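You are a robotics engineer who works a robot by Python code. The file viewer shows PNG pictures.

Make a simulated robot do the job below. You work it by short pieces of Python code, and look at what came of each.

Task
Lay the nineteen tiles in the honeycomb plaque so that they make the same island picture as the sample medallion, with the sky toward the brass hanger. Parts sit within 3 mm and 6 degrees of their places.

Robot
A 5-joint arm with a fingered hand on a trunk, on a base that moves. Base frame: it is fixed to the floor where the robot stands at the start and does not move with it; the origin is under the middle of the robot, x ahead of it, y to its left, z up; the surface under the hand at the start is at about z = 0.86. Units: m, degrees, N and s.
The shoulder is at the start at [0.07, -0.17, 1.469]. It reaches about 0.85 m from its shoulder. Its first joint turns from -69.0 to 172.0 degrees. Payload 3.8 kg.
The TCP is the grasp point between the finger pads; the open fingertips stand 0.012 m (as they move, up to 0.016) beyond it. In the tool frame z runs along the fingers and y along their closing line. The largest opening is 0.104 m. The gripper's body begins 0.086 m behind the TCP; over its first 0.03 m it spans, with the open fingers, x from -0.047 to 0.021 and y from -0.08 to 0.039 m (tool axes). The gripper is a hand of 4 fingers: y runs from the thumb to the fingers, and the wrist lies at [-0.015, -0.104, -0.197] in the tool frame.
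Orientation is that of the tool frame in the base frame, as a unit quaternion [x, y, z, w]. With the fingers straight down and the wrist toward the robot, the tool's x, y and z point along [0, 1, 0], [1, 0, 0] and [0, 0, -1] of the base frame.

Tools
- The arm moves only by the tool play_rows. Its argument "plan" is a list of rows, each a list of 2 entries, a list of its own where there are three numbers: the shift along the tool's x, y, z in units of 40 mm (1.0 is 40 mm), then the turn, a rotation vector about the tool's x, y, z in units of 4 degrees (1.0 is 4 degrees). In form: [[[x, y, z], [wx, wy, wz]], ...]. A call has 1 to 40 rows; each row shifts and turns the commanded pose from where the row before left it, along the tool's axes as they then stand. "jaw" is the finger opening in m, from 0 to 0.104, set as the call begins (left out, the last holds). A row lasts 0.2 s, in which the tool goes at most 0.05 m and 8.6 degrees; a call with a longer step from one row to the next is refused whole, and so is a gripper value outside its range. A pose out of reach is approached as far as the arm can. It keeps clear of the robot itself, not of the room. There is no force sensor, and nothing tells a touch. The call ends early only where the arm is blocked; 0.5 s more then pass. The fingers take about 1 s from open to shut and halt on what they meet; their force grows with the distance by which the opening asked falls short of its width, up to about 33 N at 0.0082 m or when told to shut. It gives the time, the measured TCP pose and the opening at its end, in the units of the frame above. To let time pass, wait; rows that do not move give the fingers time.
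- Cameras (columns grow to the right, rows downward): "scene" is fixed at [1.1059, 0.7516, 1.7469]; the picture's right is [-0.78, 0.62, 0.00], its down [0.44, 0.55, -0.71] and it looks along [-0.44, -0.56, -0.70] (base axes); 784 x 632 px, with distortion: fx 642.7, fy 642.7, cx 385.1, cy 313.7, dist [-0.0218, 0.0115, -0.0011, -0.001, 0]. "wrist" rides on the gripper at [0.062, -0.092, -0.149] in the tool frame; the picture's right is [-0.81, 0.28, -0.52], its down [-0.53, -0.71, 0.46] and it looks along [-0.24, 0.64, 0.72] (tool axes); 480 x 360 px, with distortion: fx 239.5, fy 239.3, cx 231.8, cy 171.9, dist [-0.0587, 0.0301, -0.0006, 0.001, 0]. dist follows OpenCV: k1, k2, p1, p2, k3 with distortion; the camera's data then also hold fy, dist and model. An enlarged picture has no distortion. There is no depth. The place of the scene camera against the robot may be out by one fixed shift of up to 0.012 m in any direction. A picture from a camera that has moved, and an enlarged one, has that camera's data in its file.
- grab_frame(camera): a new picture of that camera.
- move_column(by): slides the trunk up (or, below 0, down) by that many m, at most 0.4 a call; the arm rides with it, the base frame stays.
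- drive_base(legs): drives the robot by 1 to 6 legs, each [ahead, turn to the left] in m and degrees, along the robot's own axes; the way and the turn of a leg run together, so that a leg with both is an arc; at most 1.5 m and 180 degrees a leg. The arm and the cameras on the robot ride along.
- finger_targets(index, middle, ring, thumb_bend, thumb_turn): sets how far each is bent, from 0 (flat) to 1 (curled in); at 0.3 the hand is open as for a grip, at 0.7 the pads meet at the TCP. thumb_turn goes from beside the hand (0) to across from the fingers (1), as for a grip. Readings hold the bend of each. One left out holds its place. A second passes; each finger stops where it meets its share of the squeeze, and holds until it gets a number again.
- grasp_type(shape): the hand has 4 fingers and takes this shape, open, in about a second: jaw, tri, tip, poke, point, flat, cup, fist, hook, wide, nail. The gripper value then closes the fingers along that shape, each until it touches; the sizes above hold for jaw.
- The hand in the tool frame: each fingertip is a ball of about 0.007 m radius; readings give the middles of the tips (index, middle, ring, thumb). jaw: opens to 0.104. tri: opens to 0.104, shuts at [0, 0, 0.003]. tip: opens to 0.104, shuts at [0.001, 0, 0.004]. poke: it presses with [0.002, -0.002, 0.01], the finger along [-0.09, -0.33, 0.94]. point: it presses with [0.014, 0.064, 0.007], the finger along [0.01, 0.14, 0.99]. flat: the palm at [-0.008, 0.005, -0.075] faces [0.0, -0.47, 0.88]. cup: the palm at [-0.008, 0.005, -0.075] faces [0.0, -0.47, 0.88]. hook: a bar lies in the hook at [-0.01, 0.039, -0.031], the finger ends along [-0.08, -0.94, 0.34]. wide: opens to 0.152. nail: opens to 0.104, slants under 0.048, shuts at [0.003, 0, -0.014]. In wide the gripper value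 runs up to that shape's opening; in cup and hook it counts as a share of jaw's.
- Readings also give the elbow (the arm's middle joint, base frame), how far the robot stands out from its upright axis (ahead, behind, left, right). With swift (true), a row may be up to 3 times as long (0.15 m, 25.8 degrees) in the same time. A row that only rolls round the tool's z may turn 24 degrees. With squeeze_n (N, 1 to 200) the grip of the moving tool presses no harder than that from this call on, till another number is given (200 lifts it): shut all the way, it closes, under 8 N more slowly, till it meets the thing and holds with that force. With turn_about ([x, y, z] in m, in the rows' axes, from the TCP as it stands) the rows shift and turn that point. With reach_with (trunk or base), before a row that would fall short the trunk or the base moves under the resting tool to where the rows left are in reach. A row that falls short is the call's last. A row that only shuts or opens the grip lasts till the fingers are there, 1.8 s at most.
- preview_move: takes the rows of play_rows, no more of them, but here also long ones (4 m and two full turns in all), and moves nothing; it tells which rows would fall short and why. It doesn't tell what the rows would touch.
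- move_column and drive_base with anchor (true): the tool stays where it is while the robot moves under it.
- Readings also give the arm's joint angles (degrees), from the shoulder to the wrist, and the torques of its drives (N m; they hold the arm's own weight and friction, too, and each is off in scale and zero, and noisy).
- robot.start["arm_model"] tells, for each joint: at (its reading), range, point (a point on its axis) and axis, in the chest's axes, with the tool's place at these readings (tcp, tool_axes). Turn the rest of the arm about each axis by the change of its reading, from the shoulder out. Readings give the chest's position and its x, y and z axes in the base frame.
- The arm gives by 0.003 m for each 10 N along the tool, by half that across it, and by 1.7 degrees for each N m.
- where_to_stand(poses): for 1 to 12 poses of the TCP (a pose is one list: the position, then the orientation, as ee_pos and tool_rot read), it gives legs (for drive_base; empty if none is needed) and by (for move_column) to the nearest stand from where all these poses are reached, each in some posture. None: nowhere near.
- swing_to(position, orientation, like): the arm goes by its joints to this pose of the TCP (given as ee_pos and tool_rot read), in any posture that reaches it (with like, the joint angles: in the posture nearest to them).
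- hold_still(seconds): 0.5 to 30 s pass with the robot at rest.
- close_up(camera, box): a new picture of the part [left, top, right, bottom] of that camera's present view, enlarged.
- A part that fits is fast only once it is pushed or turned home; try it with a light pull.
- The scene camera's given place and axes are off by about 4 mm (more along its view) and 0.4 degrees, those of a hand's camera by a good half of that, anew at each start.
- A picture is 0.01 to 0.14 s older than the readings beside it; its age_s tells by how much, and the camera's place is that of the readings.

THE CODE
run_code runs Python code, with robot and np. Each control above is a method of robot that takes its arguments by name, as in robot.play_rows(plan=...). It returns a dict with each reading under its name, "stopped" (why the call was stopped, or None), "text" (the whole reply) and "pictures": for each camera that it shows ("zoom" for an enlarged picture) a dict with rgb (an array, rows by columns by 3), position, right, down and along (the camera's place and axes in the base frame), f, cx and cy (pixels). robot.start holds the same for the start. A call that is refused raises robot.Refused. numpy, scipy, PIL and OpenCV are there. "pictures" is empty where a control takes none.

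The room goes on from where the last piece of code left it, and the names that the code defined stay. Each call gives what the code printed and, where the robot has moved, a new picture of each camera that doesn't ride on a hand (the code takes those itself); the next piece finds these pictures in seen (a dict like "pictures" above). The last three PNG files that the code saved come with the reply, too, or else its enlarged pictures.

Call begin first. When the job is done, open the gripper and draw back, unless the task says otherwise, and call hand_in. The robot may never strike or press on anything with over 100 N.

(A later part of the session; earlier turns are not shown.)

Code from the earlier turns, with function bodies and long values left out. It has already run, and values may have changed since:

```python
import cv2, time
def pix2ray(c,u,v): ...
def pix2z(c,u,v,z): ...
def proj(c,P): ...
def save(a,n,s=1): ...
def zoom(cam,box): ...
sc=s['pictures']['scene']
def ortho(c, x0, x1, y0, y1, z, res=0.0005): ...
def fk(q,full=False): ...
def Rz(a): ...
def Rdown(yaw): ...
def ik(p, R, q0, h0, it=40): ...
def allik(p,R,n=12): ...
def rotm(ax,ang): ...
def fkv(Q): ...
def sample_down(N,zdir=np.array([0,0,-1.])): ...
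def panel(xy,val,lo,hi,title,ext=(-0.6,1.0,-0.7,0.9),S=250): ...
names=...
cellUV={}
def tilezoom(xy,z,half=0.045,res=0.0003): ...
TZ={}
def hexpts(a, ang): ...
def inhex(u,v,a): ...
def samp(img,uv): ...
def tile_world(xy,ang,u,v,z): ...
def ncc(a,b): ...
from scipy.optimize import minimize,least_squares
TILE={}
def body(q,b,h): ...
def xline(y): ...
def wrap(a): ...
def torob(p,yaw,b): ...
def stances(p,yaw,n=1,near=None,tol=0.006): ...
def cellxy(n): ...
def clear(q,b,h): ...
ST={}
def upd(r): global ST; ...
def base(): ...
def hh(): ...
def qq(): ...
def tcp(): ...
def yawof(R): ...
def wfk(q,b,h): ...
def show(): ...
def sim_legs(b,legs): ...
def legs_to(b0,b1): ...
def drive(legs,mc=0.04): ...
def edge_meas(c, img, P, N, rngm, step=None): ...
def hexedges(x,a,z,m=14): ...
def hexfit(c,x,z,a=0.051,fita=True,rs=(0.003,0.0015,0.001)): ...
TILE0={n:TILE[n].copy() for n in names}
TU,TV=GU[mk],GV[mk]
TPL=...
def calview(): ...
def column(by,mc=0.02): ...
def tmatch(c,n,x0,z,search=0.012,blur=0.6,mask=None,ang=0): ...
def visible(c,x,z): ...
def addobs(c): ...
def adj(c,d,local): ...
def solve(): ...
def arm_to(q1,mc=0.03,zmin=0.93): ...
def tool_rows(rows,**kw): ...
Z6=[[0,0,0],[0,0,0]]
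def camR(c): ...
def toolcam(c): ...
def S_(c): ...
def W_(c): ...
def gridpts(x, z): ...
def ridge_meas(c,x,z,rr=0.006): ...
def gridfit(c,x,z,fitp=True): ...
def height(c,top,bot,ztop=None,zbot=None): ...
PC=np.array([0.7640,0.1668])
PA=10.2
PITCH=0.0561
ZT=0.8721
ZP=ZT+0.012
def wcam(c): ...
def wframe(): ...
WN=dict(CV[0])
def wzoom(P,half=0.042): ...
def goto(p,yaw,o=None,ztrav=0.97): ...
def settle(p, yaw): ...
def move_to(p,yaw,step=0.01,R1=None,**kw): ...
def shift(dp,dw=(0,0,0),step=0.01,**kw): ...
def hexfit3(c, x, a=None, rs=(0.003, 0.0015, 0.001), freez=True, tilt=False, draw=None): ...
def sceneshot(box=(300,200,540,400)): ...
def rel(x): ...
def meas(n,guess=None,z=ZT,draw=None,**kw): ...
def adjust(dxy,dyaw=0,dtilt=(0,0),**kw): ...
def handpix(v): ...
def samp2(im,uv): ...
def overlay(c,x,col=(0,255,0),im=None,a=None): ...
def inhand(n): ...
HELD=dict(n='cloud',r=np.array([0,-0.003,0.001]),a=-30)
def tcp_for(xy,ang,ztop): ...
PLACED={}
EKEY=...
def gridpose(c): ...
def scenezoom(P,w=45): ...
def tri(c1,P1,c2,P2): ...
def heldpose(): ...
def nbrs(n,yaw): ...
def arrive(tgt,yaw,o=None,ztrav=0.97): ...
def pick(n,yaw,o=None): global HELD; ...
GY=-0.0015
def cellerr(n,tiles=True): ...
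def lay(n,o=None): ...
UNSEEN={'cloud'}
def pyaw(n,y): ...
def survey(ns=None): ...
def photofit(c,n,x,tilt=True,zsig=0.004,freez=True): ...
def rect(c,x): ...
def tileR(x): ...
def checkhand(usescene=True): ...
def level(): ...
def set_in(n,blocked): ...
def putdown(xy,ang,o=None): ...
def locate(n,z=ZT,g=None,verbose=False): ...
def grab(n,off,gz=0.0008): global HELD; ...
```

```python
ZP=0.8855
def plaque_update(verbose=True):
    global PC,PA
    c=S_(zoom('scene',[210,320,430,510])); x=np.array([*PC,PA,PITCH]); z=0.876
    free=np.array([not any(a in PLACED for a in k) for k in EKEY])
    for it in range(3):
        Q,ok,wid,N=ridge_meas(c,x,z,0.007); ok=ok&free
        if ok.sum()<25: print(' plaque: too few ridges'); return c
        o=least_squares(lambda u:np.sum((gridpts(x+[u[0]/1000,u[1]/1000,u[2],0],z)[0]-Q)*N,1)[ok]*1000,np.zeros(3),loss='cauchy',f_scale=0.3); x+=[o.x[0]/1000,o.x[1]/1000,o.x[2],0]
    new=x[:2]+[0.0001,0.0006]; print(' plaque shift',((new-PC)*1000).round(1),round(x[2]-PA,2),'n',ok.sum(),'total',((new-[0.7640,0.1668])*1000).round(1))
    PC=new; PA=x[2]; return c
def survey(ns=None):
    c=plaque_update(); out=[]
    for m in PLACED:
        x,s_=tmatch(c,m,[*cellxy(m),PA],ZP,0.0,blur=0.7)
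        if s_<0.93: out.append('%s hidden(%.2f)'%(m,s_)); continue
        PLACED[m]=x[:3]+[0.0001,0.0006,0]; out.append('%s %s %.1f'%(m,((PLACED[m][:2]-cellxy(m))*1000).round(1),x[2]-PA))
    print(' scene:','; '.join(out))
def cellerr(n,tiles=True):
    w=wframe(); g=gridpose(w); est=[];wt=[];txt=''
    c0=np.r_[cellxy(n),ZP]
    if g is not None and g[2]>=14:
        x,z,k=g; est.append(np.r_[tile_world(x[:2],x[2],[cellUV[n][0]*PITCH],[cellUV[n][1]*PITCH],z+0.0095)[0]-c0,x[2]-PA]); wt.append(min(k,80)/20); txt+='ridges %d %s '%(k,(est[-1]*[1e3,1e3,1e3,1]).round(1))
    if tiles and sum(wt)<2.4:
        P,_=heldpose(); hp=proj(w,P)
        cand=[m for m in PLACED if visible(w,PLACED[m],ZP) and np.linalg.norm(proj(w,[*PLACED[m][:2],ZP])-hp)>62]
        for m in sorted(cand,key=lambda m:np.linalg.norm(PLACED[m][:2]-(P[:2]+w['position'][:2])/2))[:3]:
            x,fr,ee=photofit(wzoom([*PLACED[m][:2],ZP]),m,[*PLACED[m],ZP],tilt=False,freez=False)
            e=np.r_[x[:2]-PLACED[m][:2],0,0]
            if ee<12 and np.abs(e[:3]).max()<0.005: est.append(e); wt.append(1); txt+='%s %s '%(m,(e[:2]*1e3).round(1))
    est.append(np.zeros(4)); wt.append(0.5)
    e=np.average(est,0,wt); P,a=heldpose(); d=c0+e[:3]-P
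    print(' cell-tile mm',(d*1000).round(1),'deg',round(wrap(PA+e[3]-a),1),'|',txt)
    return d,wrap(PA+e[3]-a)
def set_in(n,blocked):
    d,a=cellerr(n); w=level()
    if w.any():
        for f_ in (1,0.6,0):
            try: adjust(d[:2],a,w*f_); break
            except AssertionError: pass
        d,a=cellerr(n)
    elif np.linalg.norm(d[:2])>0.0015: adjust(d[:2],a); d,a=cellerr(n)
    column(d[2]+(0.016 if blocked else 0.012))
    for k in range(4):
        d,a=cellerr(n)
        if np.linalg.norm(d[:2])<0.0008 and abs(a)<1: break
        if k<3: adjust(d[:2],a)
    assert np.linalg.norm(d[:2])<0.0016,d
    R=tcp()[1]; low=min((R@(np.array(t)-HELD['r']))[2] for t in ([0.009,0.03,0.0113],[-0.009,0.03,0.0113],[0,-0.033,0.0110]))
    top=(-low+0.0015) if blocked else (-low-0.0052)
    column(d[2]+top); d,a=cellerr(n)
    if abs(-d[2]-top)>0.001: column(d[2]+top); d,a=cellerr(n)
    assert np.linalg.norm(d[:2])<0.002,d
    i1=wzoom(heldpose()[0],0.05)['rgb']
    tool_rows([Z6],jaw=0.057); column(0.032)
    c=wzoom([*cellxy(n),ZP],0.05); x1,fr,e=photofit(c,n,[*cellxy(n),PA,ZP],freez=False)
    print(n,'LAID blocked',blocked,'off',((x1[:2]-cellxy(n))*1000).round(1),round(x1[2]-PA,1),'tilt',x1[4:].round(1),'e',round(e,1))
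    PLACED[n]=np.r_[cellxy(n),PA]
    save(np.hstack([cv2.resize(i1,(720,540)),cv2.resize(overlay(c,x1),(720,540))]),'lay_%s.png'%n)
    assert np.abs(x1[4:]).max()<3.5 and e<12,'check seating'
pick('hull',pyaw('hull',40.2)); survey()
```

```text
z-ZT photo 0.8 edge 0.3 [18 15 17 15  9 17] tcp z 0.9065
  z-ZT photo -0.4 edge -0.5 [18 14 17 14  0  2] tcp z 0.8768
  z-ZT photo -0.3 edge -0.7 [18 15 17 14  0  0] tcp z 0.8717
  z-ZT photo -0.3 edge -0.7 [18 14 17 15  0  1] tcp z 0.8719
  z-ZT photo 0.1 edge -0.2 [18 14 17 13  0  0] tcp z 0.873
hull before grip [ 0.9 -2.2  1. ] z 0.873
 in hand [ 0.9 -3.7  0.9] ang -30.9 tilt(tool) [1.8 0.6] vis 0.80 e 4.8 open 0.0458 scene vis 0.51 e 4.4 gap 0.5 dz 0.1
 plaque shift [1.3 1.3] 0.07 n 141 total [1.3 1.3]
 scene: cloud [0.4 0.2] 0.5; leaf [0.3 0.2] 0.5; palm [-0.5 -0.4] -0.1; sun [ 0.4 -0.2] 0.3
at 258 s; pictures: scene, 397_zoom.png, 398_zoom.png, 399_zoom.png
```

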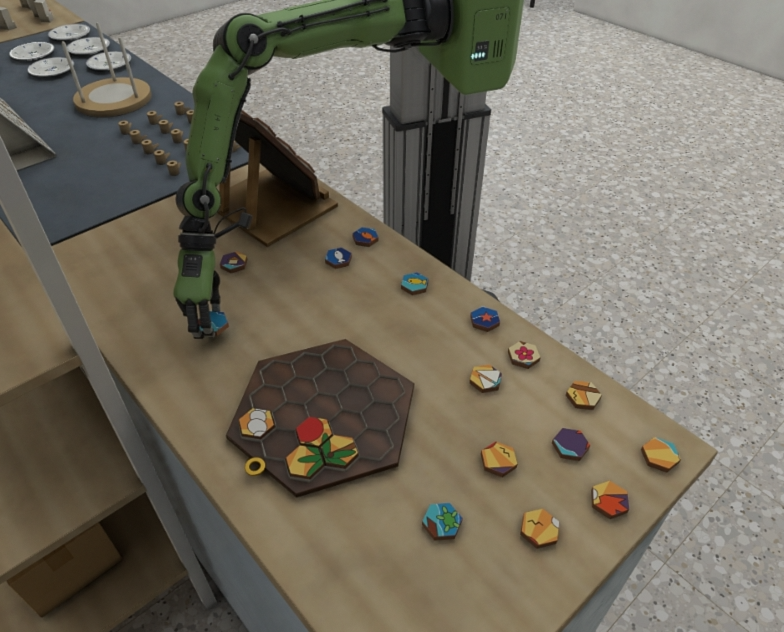

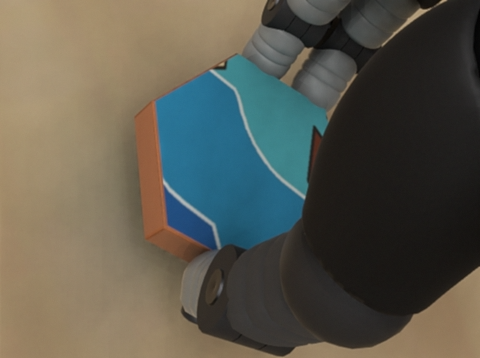

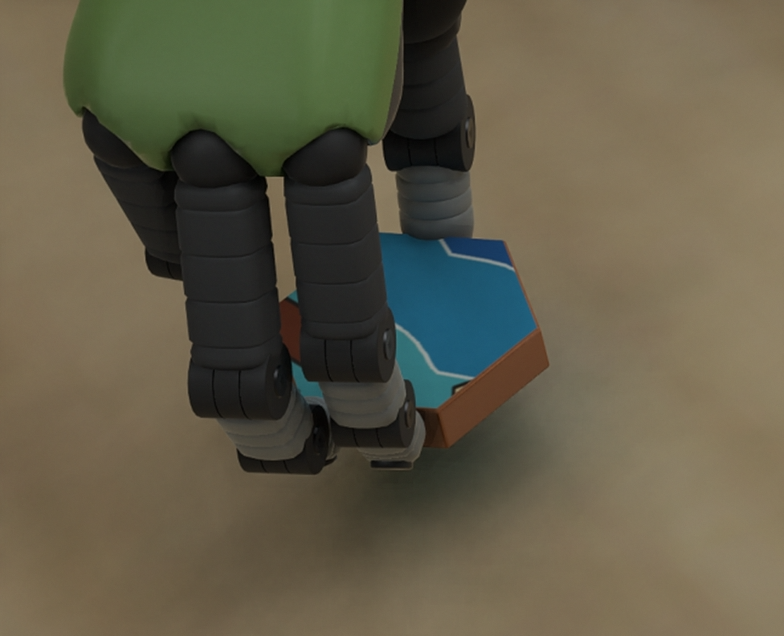

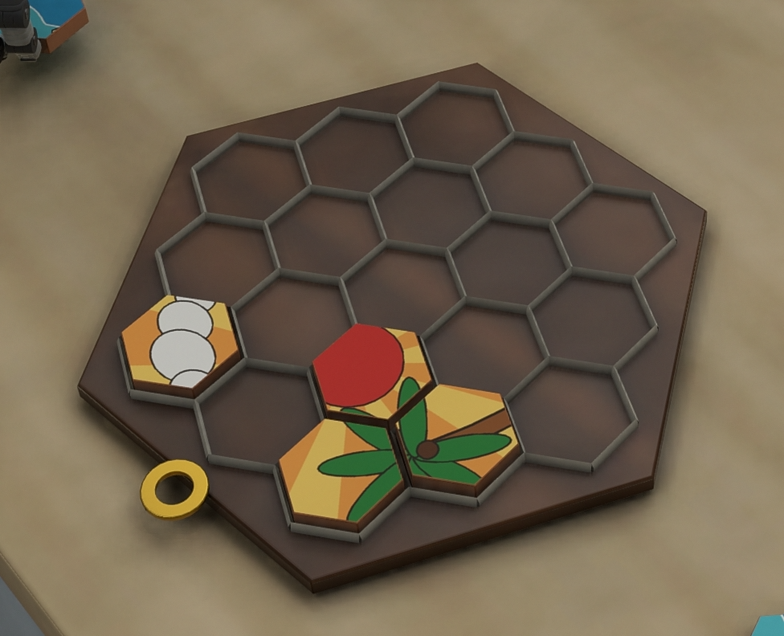

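```python
lay('hull'); pick('star',pyaw('star',100.2)); survey(); lay('star')
```

```text
in hand [ 1.2 -3.9  0.9] ang -32.5 tilt(tool) [2.6 0.5] vis 0.80 e 4.7 open 0.0455 scene vis 0.25 e 2.8 gap 5.3 dz 0.0
 cell-tile mm [ -0.6  -0.2 -30.4] deg 1.4 | ridges 84 [-1.5  2.   0.3 -0. ] 
 cell-tile mm [  0.5   0.9 -34.7] deg 0.2 | ridges 83 [-1.1  1.5  1.1 -0. ] 
 cell-tile mm [  0.3   0.1 -12.8] deg 0.2 | ridges 89 [-0.9  1.1 -0.1 -0. ] 
 cell-tile mm [-0.3  0.3 -5. ] deg 0.1 | ridges 87 [0.3 0.1 0.1 0.1] 
hull LAID blocked [] off [ 0.8 -0.8] -2.7 tilt [ 1.3 -3.9] e 8.5
Traceback (most recent call last):
  File "code48", line 2, in <module>
    lay('hull'); pick('star',pyaw('star',100.2)); survey(); lay('star')
    ~~~^^^^^^^^
  File "code38", line 58, in lay
    arrive(tgt,yaw,o); checkhand(); set_in(n,blocked)
                                    ~~~~~~^^^^^^^^^^^
  File "code47", line 61, in set_in
    assert np.abs(x1[4:]).max()<3.5 and e<12,'check seating'
           ^^^^^^^^^^^^^^^^^^^^^^^^^^^^^^^^^
AssertionError: check seating
at 273 s; pictures: scene, lay_hull.png
```

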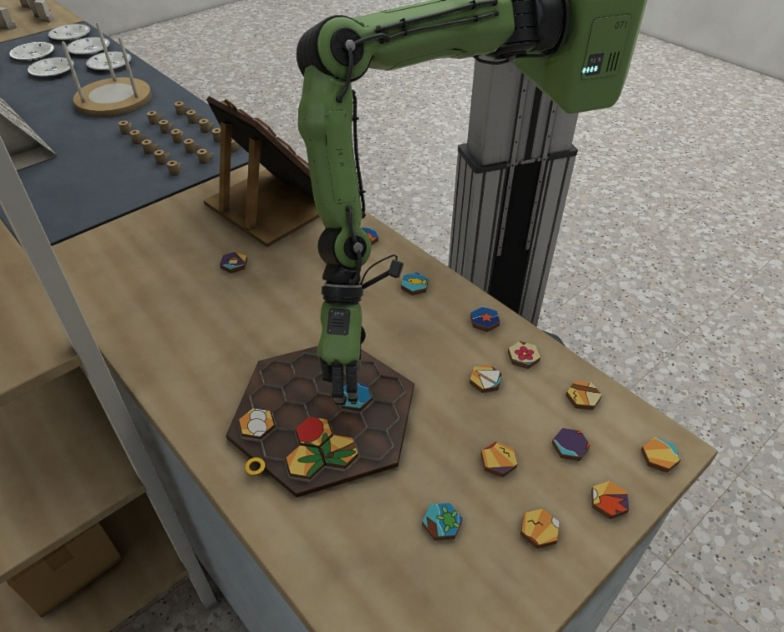

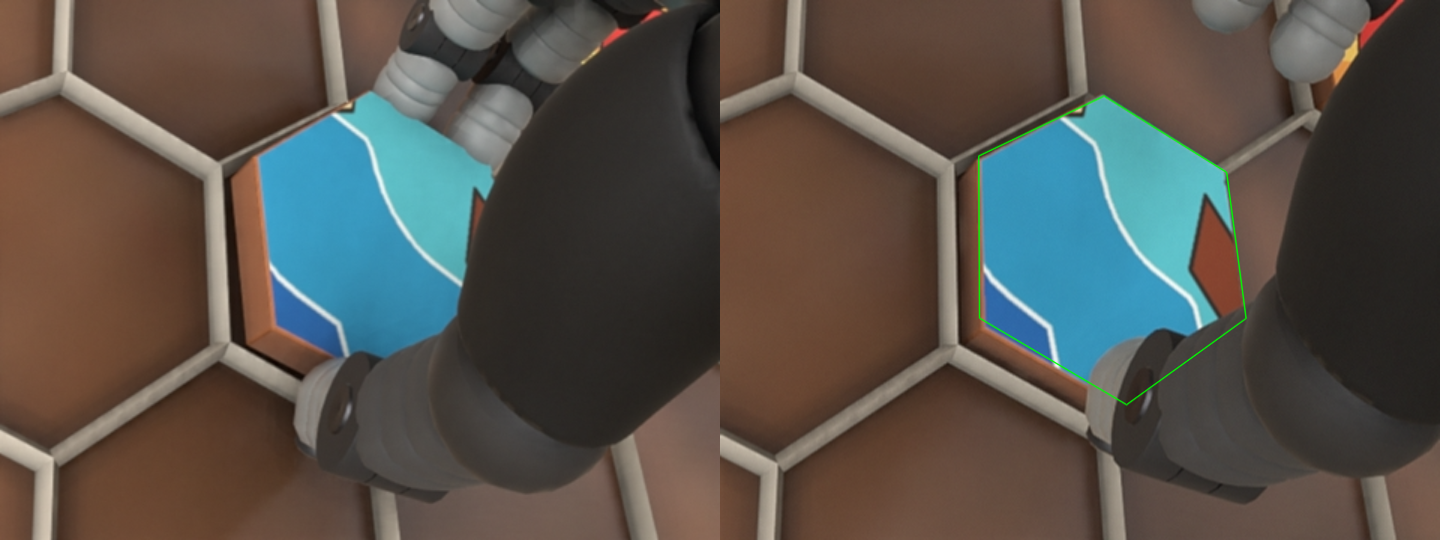

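```python
def seatcheck(m):
    c=scenezoom([*cellxy(m),ZP],40); x,fr,e=photofit(c,m,[*cellxy(m),PA,ZP],tilt=False,freez=False)
    x2,g_=hexfit3(c,x[:4],rs=(0.001,0.0008),freez=False,tilt=True); print(' seat',m,((x[:2]-cellxy(m))*1000).round(1),round(x[2]-PA,1),round(e,1),'edge',((x2[:2]-cellxy(m))*1000).round(1),round(x2[2]-PA,1),x2[4:].round(1),g_)
    return overlay(c,x)
pick('star',pyaw('star',100.2)); survey(); save(seatcheck('hull'),'a.png',0.8)
```

```text
z-ZT photo -0.8 edge -0.7 [16 18 18 18 13  2] tcp z 0.904
  z-ZT photo -2.3 edge -1.2 [ 1 10 18 18 14  0] tcp z 0.8769
  z-ZT photo -2.4 edge -0.9 [ 0 11 18 18 15  0] tcp z 0.8714
  z-ZT photo -2.8 edge -0.8 [ 0  9 18 18 15  0] tcp z 0.8715
star before grip [-0.6 -0.6  0.3] z 0.8715
 in hand [-0.6 -1.5  1.5] ang -89.4 tilt(tool) [-0.2  0. ] vis 0.79 e 4.8 open 0.0465 scene vis 0.99 e 4.2 gap 1.7 dz -2.3
 plaque shift [ 0.  -0.1] -0.0 n 114 total [1.3 1.3]
 scene: cloud [0.4 0.2] 0.5; leaf [0.3 0.3] 0.5; palm [-0.5 -0.3] -0.1; sun [ 0.3 -0.1] 0.3; hull [ 0.4 -0.5] -0.2
 seat hull [ 0.3 -0.8] -0.3 1.3 edge [ 0.5 -1.2] 1.0 [ 1.2 -1.6] [18 13  1 14  0 15]
at 294 s; pictures: scene, a.png
```

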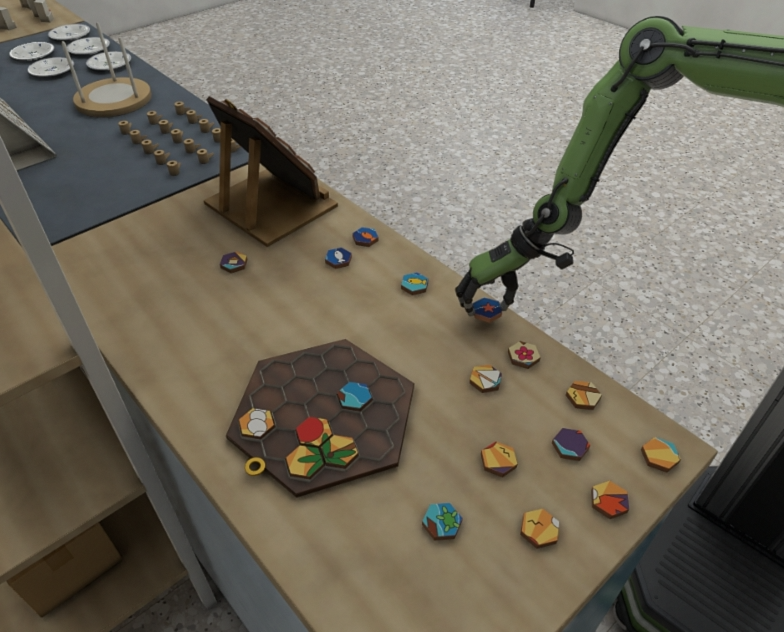

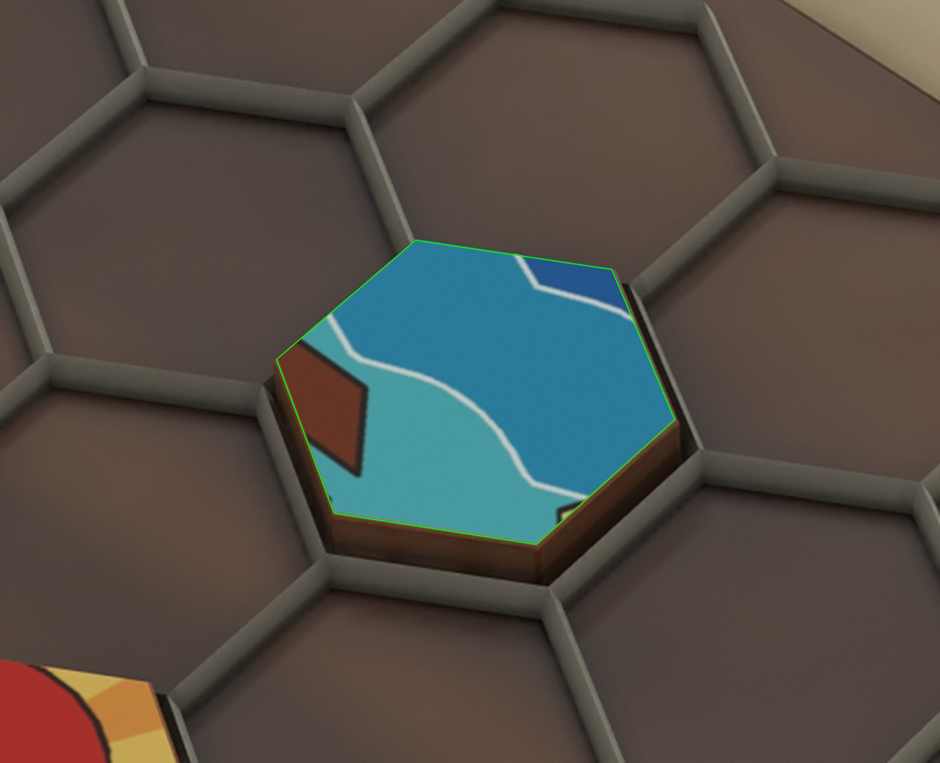

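```python
def LAY(n,o=None):
    try: lay(n,o)
    except AssertionError as e:
        if 'check seating' not in str(e): raise
        print('  (check seating from the scene)')
LAY('star'); pick('turtle',pyaw('turtle',40.2)); survey(); LAY('turtle')
```

```text
in hand [-0.9 -2.6  0.1] ang -89.2 tilt(tool) [0.6 0.2] vis 0.77 e 4.5 open 0.047 scene vis 0.39 e 5.2 gap 0.3 dz 2.9
 cell-tile mm [  0.1   1.3 -32.5] deg -0.1 | ridges 30 [1.7 1.5 1.3 0. ] 
 cell-tile mm [  0.1   1.7 -11.3] deg -0.1 | ridges 28 [1.1 0.9 0.9 0. ] 
 cell-tile mm [  0.4  -0.1 -10.5] deg -0.2 | ridges 25 [ 1.2  1.8 -0.1  0.1] 
 cell-tile mm [-0.6  0.4 -6.6] deg -0.1 | ridges 25 [1.2 0.2 0.9 0. ] 
star LAID blocked [] off [1.9 2.5] -0.2 tilt [ 0.1 -0.3] e 6.3
  z-ZT photo 0.1 edge -0.3 [17 16 18 11  0 18] tcp z 0.9058
  z-ZT photo -0.4 edge -0.9 [10 17 17 12  0  2] tcp z 0.8776
  z-ZT photo -0.7 edge -1.0 [ 5 17 16 10  0  0] tcp z 0.8712
  z-ZT photo -0.1 edge -0.4 [ 6 18 16 10  0  0] tcp z 0.8728
turtle before grip [ 0.5 -1.5  0.9] z 0.8728
 in hand [ 0.2 -3.8  0.9] ang -29.6 tilt(tool) [-0.6  0. ] vis 0.79 e 7.2 open 0.0462 scene vis 0.72 e 15.2 gap 0.8 dz -1.0
 plaque shift [-0. -0.] -0.0 n 94 total [1.2 1.3]
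 scene: cloud [0.4 0.3] 0.5; leaf [0.3 0.3] 0.6; palm [-0.5 -0.3] -0.0; sun [ 0.4 -0.1] 0.3; hull [ 0.4 -0.5] -0.2; star [ 0.1 -0.3] -0.1
 in hand [ 0.2 -3.5  1. ] ang -29.9 tilt(tool) [ 0.6 -0.6] vis 0.79 e 6.2 open 0.0457 scene vis 0.36 e 5.3 gap 0.9 dz -0.2
 cell-tile mm [ -0.8   0.7 -29.2] deg 0.3 | ridges 65 [-1.1  0.7  0.3  0. ] 
 cell-tile mm [ -1.3   0.  -11.5] deg 0.3 | ridges 70 [-0.6  1.4  0.8  0.1] 
 cell-tile mm [  1.7   0.3 -10.8] deg -0.1 | ridges 69 [-1.7 -0.3  0.2  0.2] 
 cell-tile mm [ -0.9   0.4 -12.1] deg -0.2 | ridges 70 [-1.5 -0.3 -0.5  0.1] 
 cell-tile mm [ -0.5  -0.  -11.7] deg 0.3 | ridges 70 [-0.6  0.4 -0.2  0.1] 
 cell-tile mm [ 0.   0.  -4.8] deg 0.3 | ridges 69 [-2.1  0.2 -0.7  0.1] 
turtle LAID blocked [] off [-1.   1.4] 0.9 tilt [0.3 0. ] e 7.7
at 348 s; pictures: scene, lay_star.png, lay_turtle.png
```

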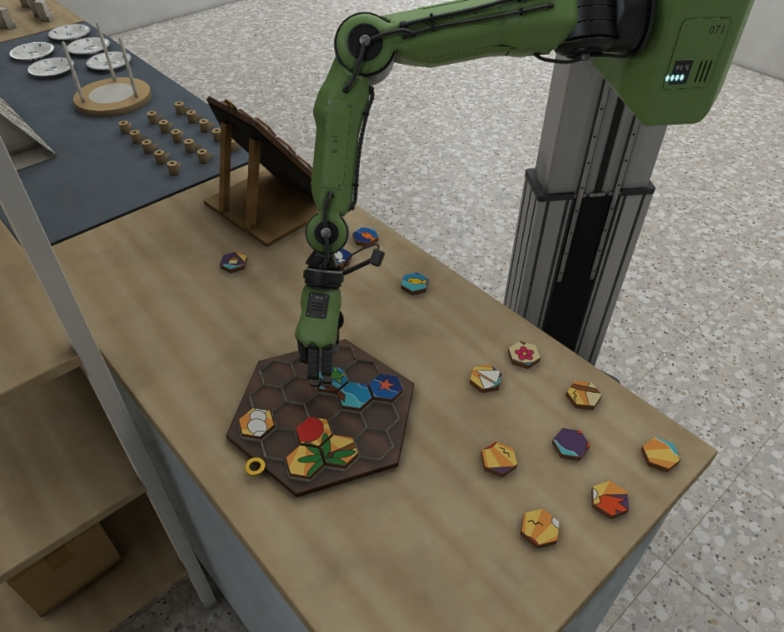

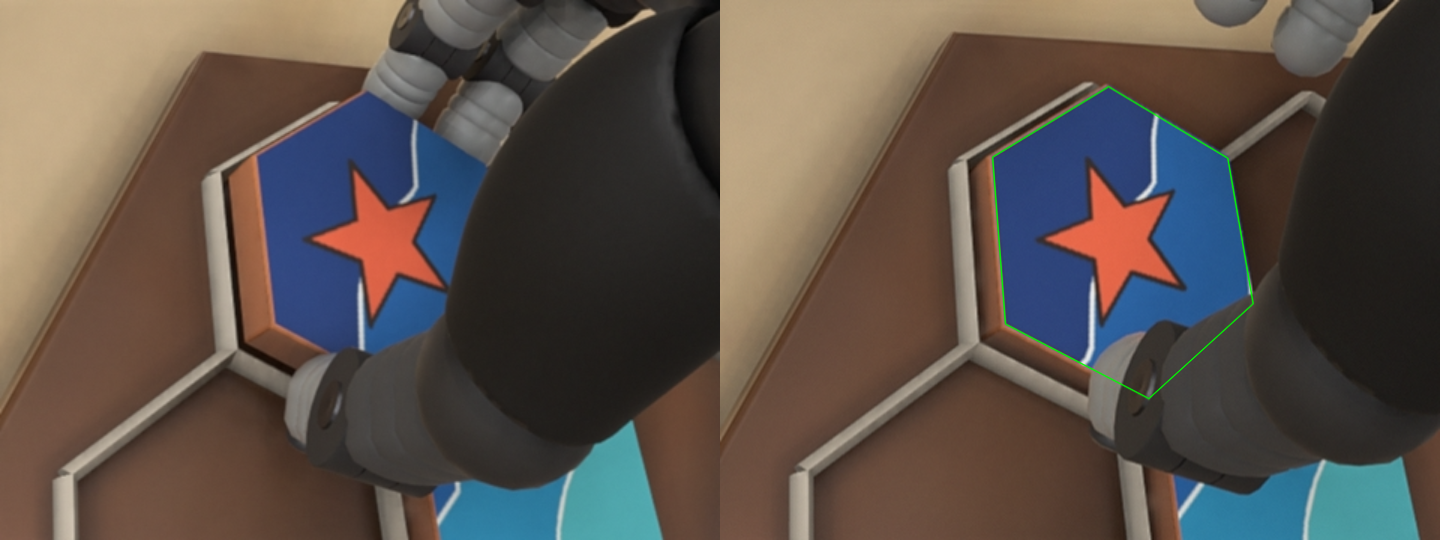

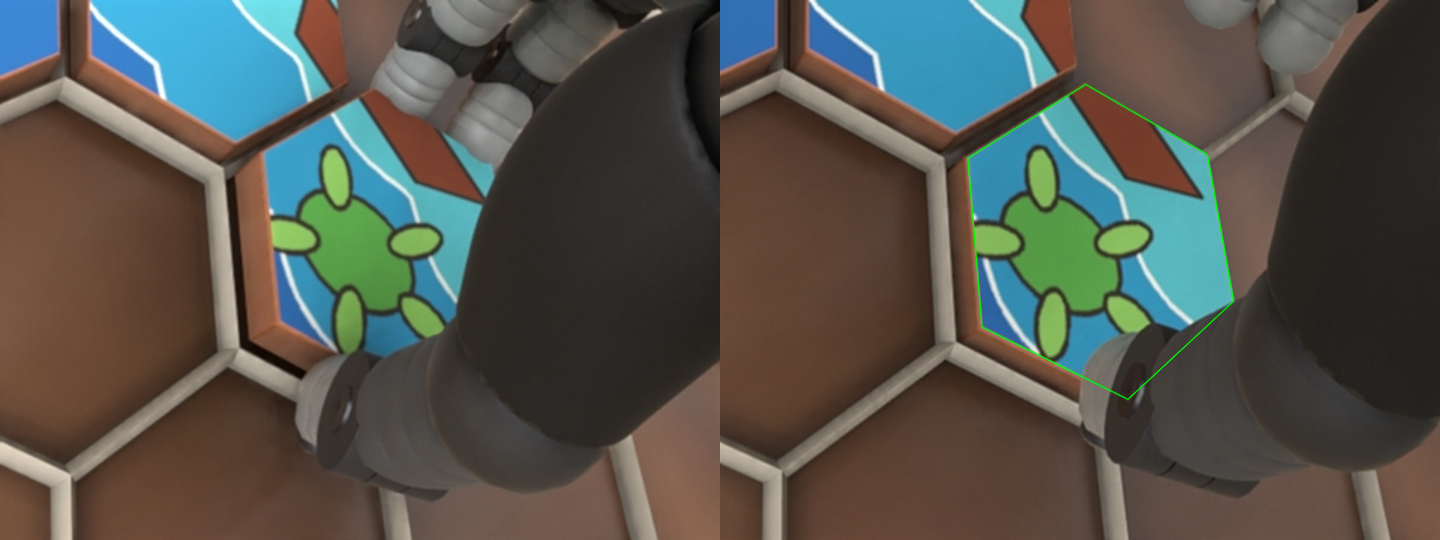

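```python
pick('sail',pyaw('sail',100.2)); survey(); LAY('sail')
pick('birdcloud',4.5); survey(); putdown([0.55,0.15],-20)
```

```text
z-ZT photo 1.0 edge 0.4 [ 9 17 10 13 12  7] tcp z 0.9059
  z-ZT photo -0.4 edge -0.7 [ 0 17 10 14 14  0] tcp z 0.8768
  z-ZT photo -0.1 edge -0.3 [ 0 18 11 14 13  0] tcp z 0.8727
sail before grip [ 1.6 -1.1  0.8] z 0.8727
 in hand [ 1.4 -2.   1.1] ang -90.8 tilt(tool) [ 2.1 -0. ] vis 0.82 e 11.8 open 0.0466 scene vis 0.60 e 8.8 gap 0.3 dz -0.6
 plaque shift [0. 0.] -0.01 n 99 total [1.3 1.3]
 scene: cloud [0.4 0.2] 0.5; leaf [0.3 0.3] 0.6; palm [-0.6 -0.4] -0.1; sun [ 0.3 -0.1] 0.3; hull [ 0.4 -0.6] -0.2; star [ 0.  -0.4] -0.1; turtle [-0.3 -0.2] 0.8
 in hand [ 1.7 -2.5  0.1] ang -90.0 tilt(tool) [0.5 0.1] vis 0.83 e 5.6 open 0.047 scene vis 0.29 e 6.8 gap 0.1 dz 1.9
 cell-tile mm [  0.4   1.2 -31.8] deg -0.8 | ridges 48 [ 0.6  1.1 -0.3  0. ] 
 cell-tile mm [  1.    1.6 -12.3] deg -0.7 | ridges 56 [ 1.8  0.6  0.7 -0. ] 
 cell-tile mm [  0.4  -0.4 -11.3] deg -0.1 | ridges 54 [0.4 1.8 0.1 0.1] 
 cell-tile mm [-0.6 -0.3 -5.7] deg -0.2 | ridges 52 [ 1.8  1.4 -1.2 -0. ] 
sail LAID blocked [] off [1.4 1.8] -0.0 tilt [0.6 0.3] e 6.4
  z-ZT photo -1.3 edge -1.4 [ 5  4 14 18 17 15] tcp z 0.9045
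  z-ZT photo -1.0 edge -0.1 [ 0  1  4 18 16 15] tcp z 0.8775
  z-ZT photo -0.8 edge -0.1 [ 0  1 10 18 17 15] tcp z 0.872
  z-ZT photo -0.9 edge -0.4 [ 0  1  9 18 17 15] tcp z 0.8723
birdcloud before grip [-0.1 -1.2  0.6] z 0.8723
 in hand [-0.  -2.1  0.6] ang -150.4 tilt(tool) [0.8 1.5] vis 0.80 e 8.6 open 0.0466 scene vis 0.39 e 9.2 gap 1.0 dz 0.1
 plaque shift [-0. -0.] 0.02 n 83 total [1.2 1.3]
 scene: cloud [0.4 0.2] 0.5; leaf [0.4 0.3] 0.6; palm [-0.5 -0.3] -0.1; sun [ 0.4 -0.1] 0.3; hull [ 0.4 -0.5] -0.2; star [ 0.1 -0.3] -0.0; turtle [-0.3 -0.1] 0.8; sail [ 0.2 -0.2] 0.1
birdcloud put down [  0.5507   0.1492 -19.5698   0.8722]
at 425 s; pictures: scene, lay_sail.png
```

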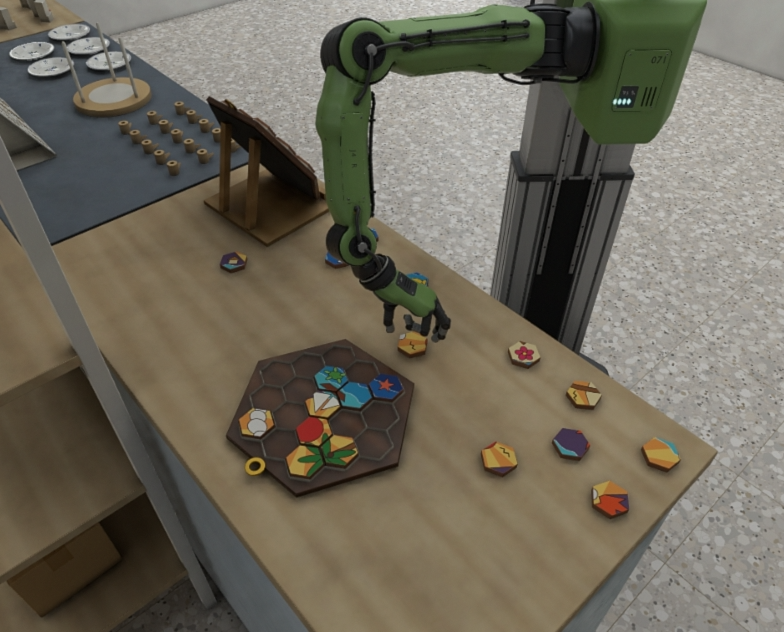

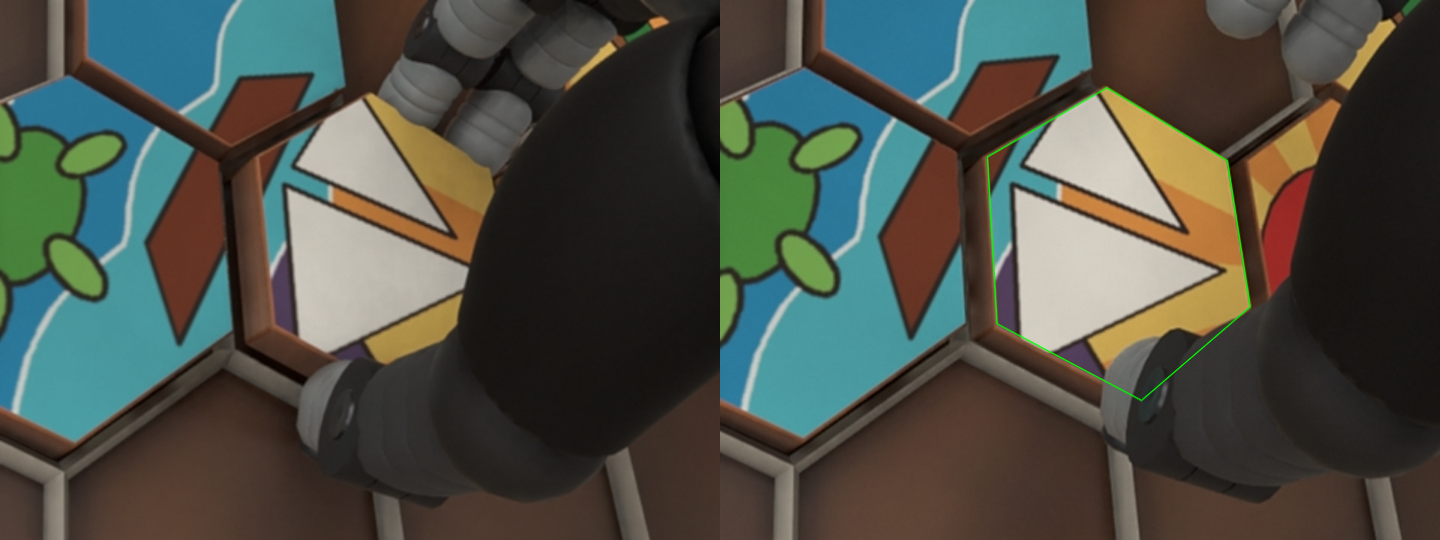

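```python
pick('birdcloud',pyaw('birdcloud',40.2)); LAY('birdcloud')
pick('purple',159.3); survey(); putdown([0.55,0.15],50)
```

```text
z-ZT photo -0.2 edge -0.5 [17 18 12 13  5  7] tcp z 0.9047
Traceback (most recent call last):
  File "code52", line 2, in <module>
    pick('birdcloud',pyaw('birdcloud',40.2)); LAY('birdcloud')
    ~~~~^^^^^^^^^^^^^^^^^^^^^^^^^^^^^^^^^^^^
  File "code38", line 17, in pick
    arrive(np.r_[TILE[n][:2],0.905],TILE[n][2]+off,o); grab(n,off)
                                                       ~~~~^^^^^^^
  File "code45", line 26, in grab
    column(-(rel(x)[2]-0.005),mc=0.008); x,c=locate(n,verbose=True)
                                             ~~~~~~^^^^^^^^^^^^^^^^
  File "code45", line 11, in locate
    assert e<14 and fr>0.5 and abs(x[3]-z)<0.006,('tile not found',x,fr,e)
           ^^^^^^^^^^^^^^^^^^^^^^^^^^^^^^^^^^^^^
AssertionError: ('tile not found', array([  0.5494,   0.1482, -19.5195,   0.8654,   0.    ,   0.    ]), np.float64(0.9177192349332371), np.float64(13.55662057778289))
at 439 s; pictures: scene, 577_zoom.png, 579_zoom.png, 581_zoom.png
```

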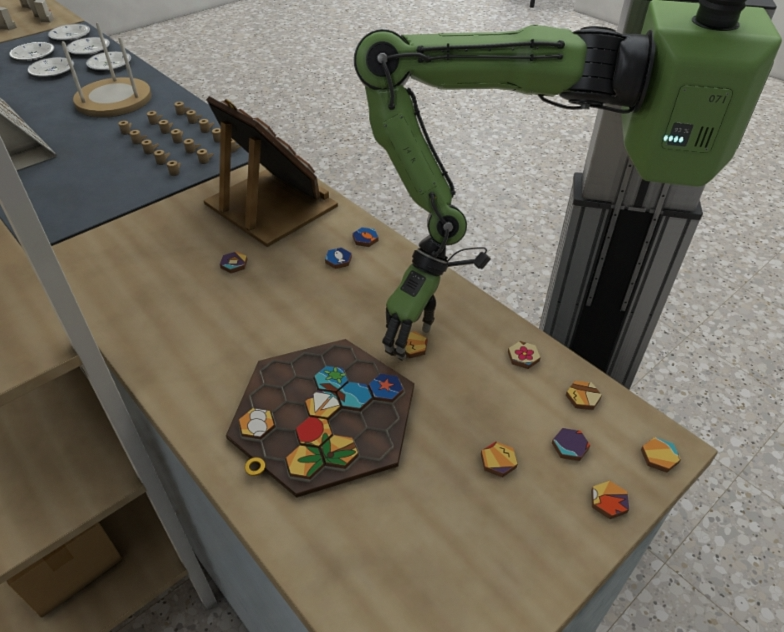

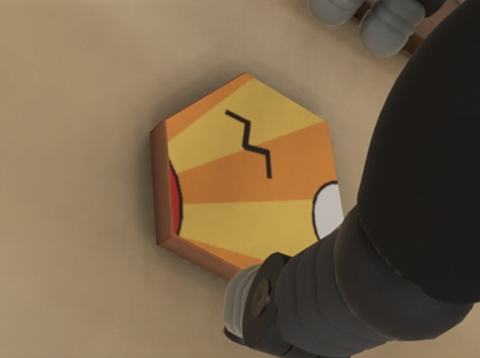

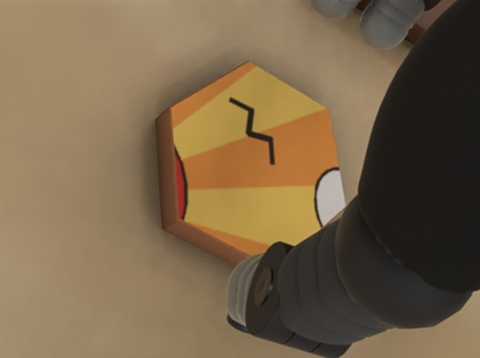

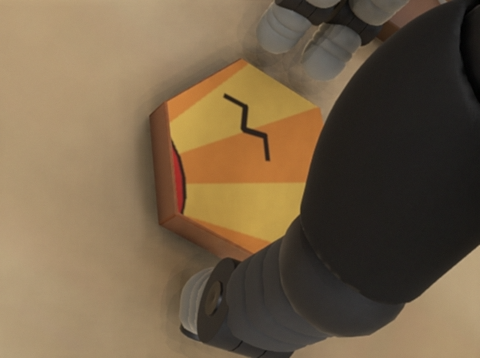

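```python
import inspect
THUMB=np.array([(310,155),(270,175),(247,200),(237,236),(218,248),(203,250),(192,270),(200,300),(300,330),(400,300),(400,160)],float)
_W0=dict(WN)
def thumbmask(c):
    h_,w_=c['rgb'].shape[:2]; m=np.zeros((h_,w_),np.uint8)
    if np.linalg.norm(c['position']-tcp()[0])>0.25: return m
    w=wcam(_W0); P=[sum(pix2ray(w,u,v)) for u,v in THUMB]
    cv2.fillPoly(m,[np.round(proj(c,np.array(P))).astype(np.int32)],1); return m
_pf=photofit
def photofit(c,n,x,**kw):
    m=thumbmask(c); c2=dict(c); im=c['rgb'].copy(); im[m>0]=20; c2['rgb']=im
    return _pf(c2,n,x,**kw)
tool_rows([Z6],jaw=0.061)
x,c=locate('birdcloud',verbose=True); print(rel(x)*1000)
def finish_grab(n,off,gz=0.0008):
    global HELD
    x,c=locate(n)
    for k in range(3):
        e=rel(x)[2]-gz
        if abs(e)<0.0005: break
        column(-e,mc=0.008); x,c=locate(n,verbose=True)
    r0=rel(x); print(n,'before grip',(r0*1000).round(1),'z',tcp()[0][2])
    tool_rows([Z6],jaw=0.0,squeeze_n=8); upd(robot.hold_still(seconds=0.5))
    column(0.025,mc=0.008)
    HELD=dict(n=n,r=np.array([0,-0.003,r0[2]]),a=-off,z0=r0[2]); return checkhand()
finish_grab('birdcloud',30); survey(); save(HELD['im'],'a.png')
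```

```text
z-ZT photo 0.6 edge 1.2 [17 18 10 12  0  1] tcp z 0.8781
[ 0.1396 -1.9667  5.251 ]
  z-ZT photo 0.3 edge 0.3 [18 18  6 12  0  1] tcp z 0.8728
birdcloud before grip [-0.3 -1.1  0.5] z 0.8728
 in hand [-0.3 -1.8  1.2] ang -29.5 tilt(tool) [-1.7 -0.3] vis 0.72 e 7.9 open 0.0467 scene vis 0.67 e 8.2 gap 0.4 dz -1.4
 plaque shift [-0.  0.] 0.03 n 87 total [1.2 1.3]
 scene: cloud [0.4 0.2] 0.5; leaf [0.4 0.3] 0.6; palm [-0.5 -0.4] -0.1; sun [ 0.4 -0.1] 0.3; hull [ 0.5 -0.5] -0.2; star [ 0.1 -0.3] -0.1; turtle [-0.3 -0.1] 0.8; sail [ 0.2 -0.2] 0.1
at 444 s; pictures: scene, a.png
```

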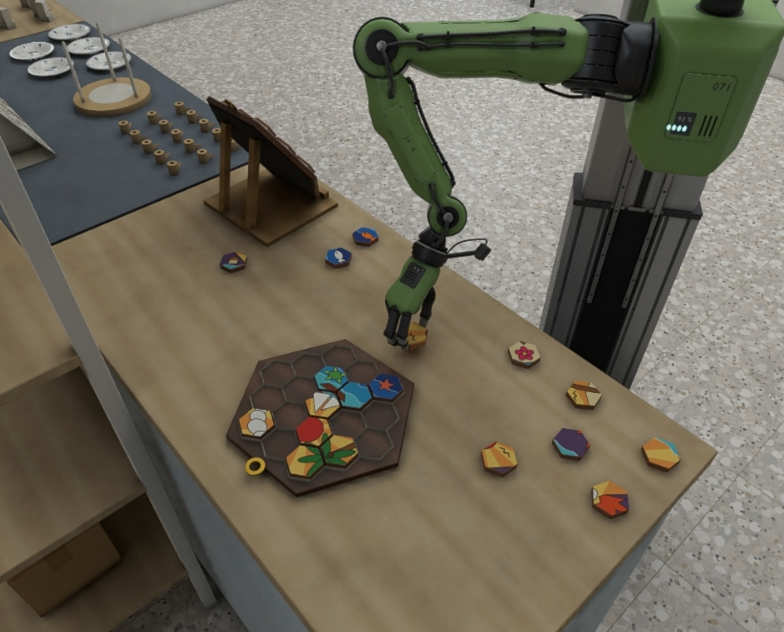

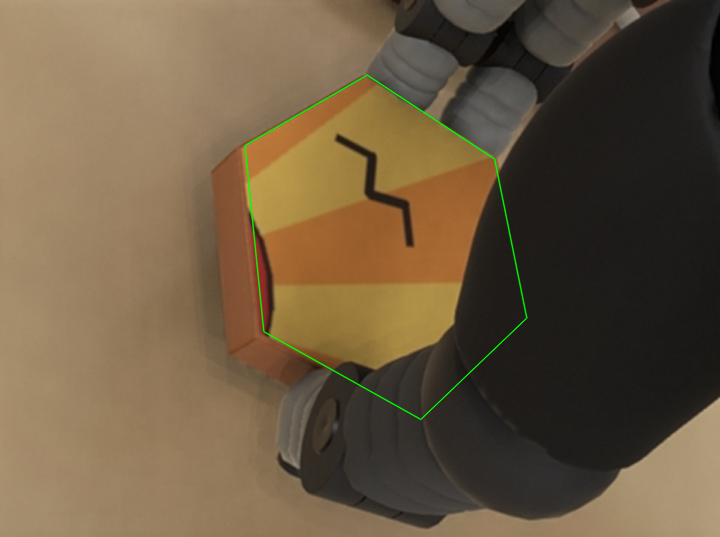

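```python
LAY('birdcloud')
pick('purple',159.3); survey(); save(HELD['im'],'a.png')
```

```text
in hand [-0.6 -1.9  0.3] ang -29.1 tilt(tool) [-0.3  1.4] vis 0.72 e 5.5 open 0.047 scene vis 0.48 e 6.4 gap 1.8 dz 1.9
 cell-tile mm [ -1.9   0.6 -30.7] deg -0.6 | ridges 18 [-0.6  1.5 -0.4  0.1] sun [-0.5  1.6] leaf [-0.4  1.6] palm [-0.5  1.6] 
 cell-tile mm [  0.5   0.4 -30.4] deg -0.0 | ridges 18 [-0.3  0.2  0.   0. ] sun [-0.   0.4] leaf [0.  0.5] palm [-0.1  0.5] 
 cell-tile mm [  0.9   0.7 -13.2] deg -0.0 | ridges 17 [-1.4  0.2  0.8  0.1] sun [-1.   0.6] leaf [-0.7  0.8] palm [-1.   0.9] 
 cell-tile mm [ -0.5  -0.1 -13.5] deg -0.0 | ridges 17 [-0.4  1.1  0.2  0.1] sun [-0.2  1.3] leaf [-0.1  1.4] palm [-0.3  1.4] 
 cell-tile mm [-0.1  0.1 -6.3] deg 0.1 | ridges 15 [-1.4  1.1  0.   0. ] sun [-1.2  1.3] leaf [-1.1  1.3] palm [-1.3  1.4] 
birdcloud LAID blocked [] off [0.4 0.8] -0.2 tilt [ 0.5 -0.2] e 3.1
  z-ZT photo 1.4 edge 1.0 [18 18 13  0 17 18] tcp z 0.9071
  z-ZT photo -0.0 edge 0.0 [17 18 15  0  2  2] tcp z 0.8775
  z-ZT photo -1.5 edge -0.1 [18 18 14  0  0  2] tcp z 0.8716
  z-ZT photo -0.9 edge 0.1 [18 18 15  0  1  2] tcp z 0.8726
purple before grip [ 0.6 -1.5  0.7] z 0.8726
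 in hand [ 0.7 -3.5  0.7] ang 30.3 tilt(tool) [-1.5  1.4] vis 0.73 e 3.5 open 0.0458 scene vis 0.72 e 7.5 gap 1.7 dz 5.0
 plaque shift [-0.  -0.1] -0.03 n 65 total [1.2 1.2]
 scene: cloud [0.4 0.3] 0.5; leaf [0.4 0.4] 0.6; palm [-0.5 -0.3] -0.1; sun [ 0.4 -0.1] 0.3; hull [ 0.5 -0.5] -0.3; star [ 0.1 -0.3] -0.0; turtle [-0.3 -0.1] 0.8; sail [ 0.3 -0.1] 0.1; birdcloud [-0.1 -0.6] -0.1
at 479 s; pictures: scene, lay_birdcloud.png, a.png
```

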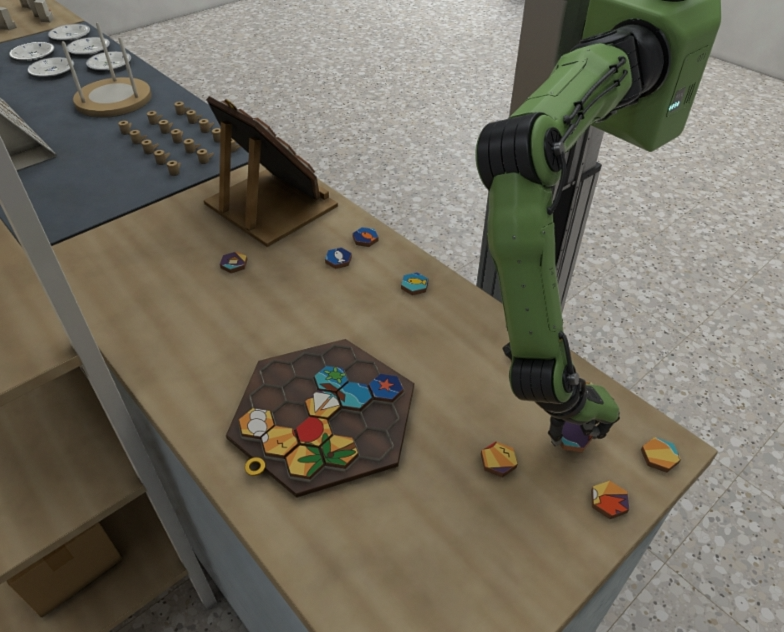

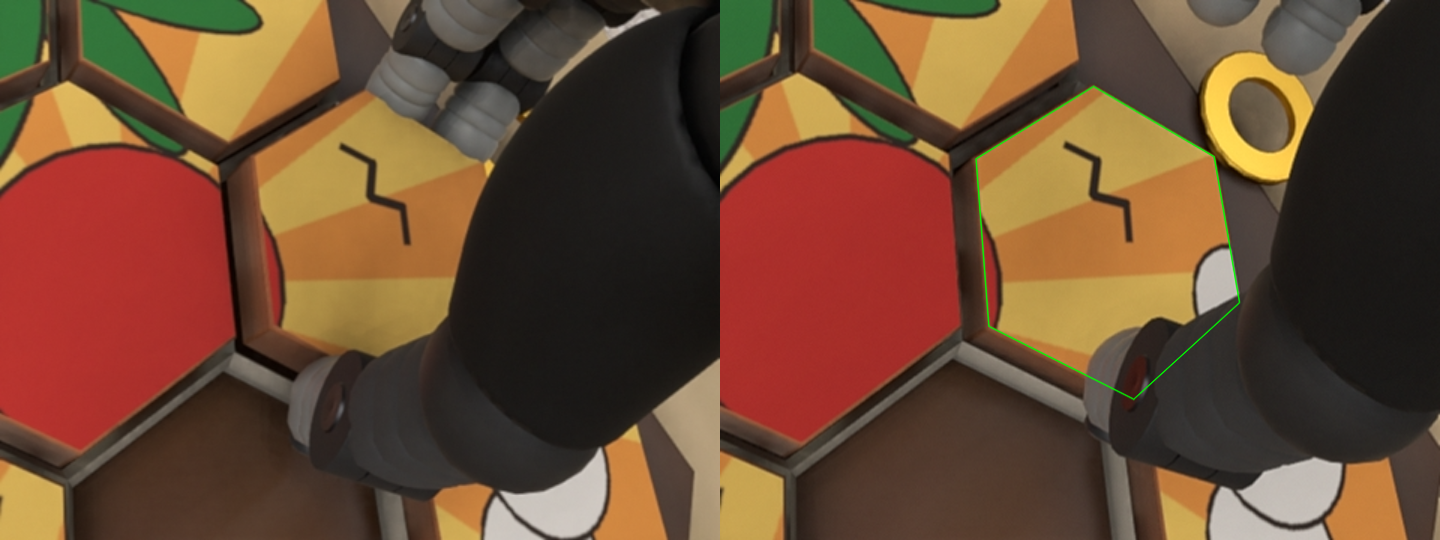

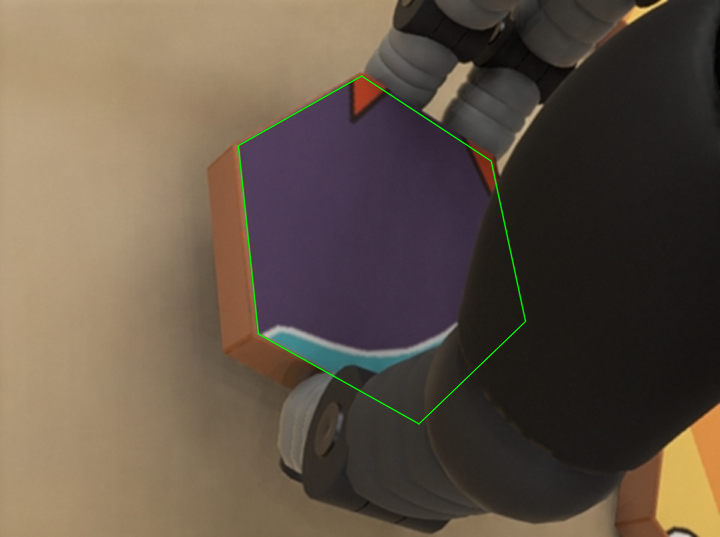

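```python
putdown([0.52,0.15],50); pick('purple',pyaw('purple',40.2)); save(HELD['im'],'a.png')
```

```text
purple put down [ 0.5213  0.1507 50.3288  0.8709]
  z-ZT photo -1.1 edge -0.5 [13 18 18 14  3  5] tcp z 0.905
  z-ZT photo -0.3 edge 0.1 [ 6 18 18 15  0  1] tcp z 0.8784
  z-ZT photo -1.4 edge -0.2 [ 3 18 18 15  0  1] tcp z 0.8714
  z-ZT photo -1.2 edge -0.4 [ 0 17 18 15  0  0] tcp z 0.8723
purple before grip [ 0.6 -0.7  0.6] z 0.8723
 in hand [ 1.  -3.6 -0.2] ang -30.5 tilt(tool) [-1.2  0.7] vis 0.73 e 2.6 open 0.0456 scene vis 0.29 e 2.4 gap 0.1 dz 1.7
at 513 s; pictures: scene, a.png
```

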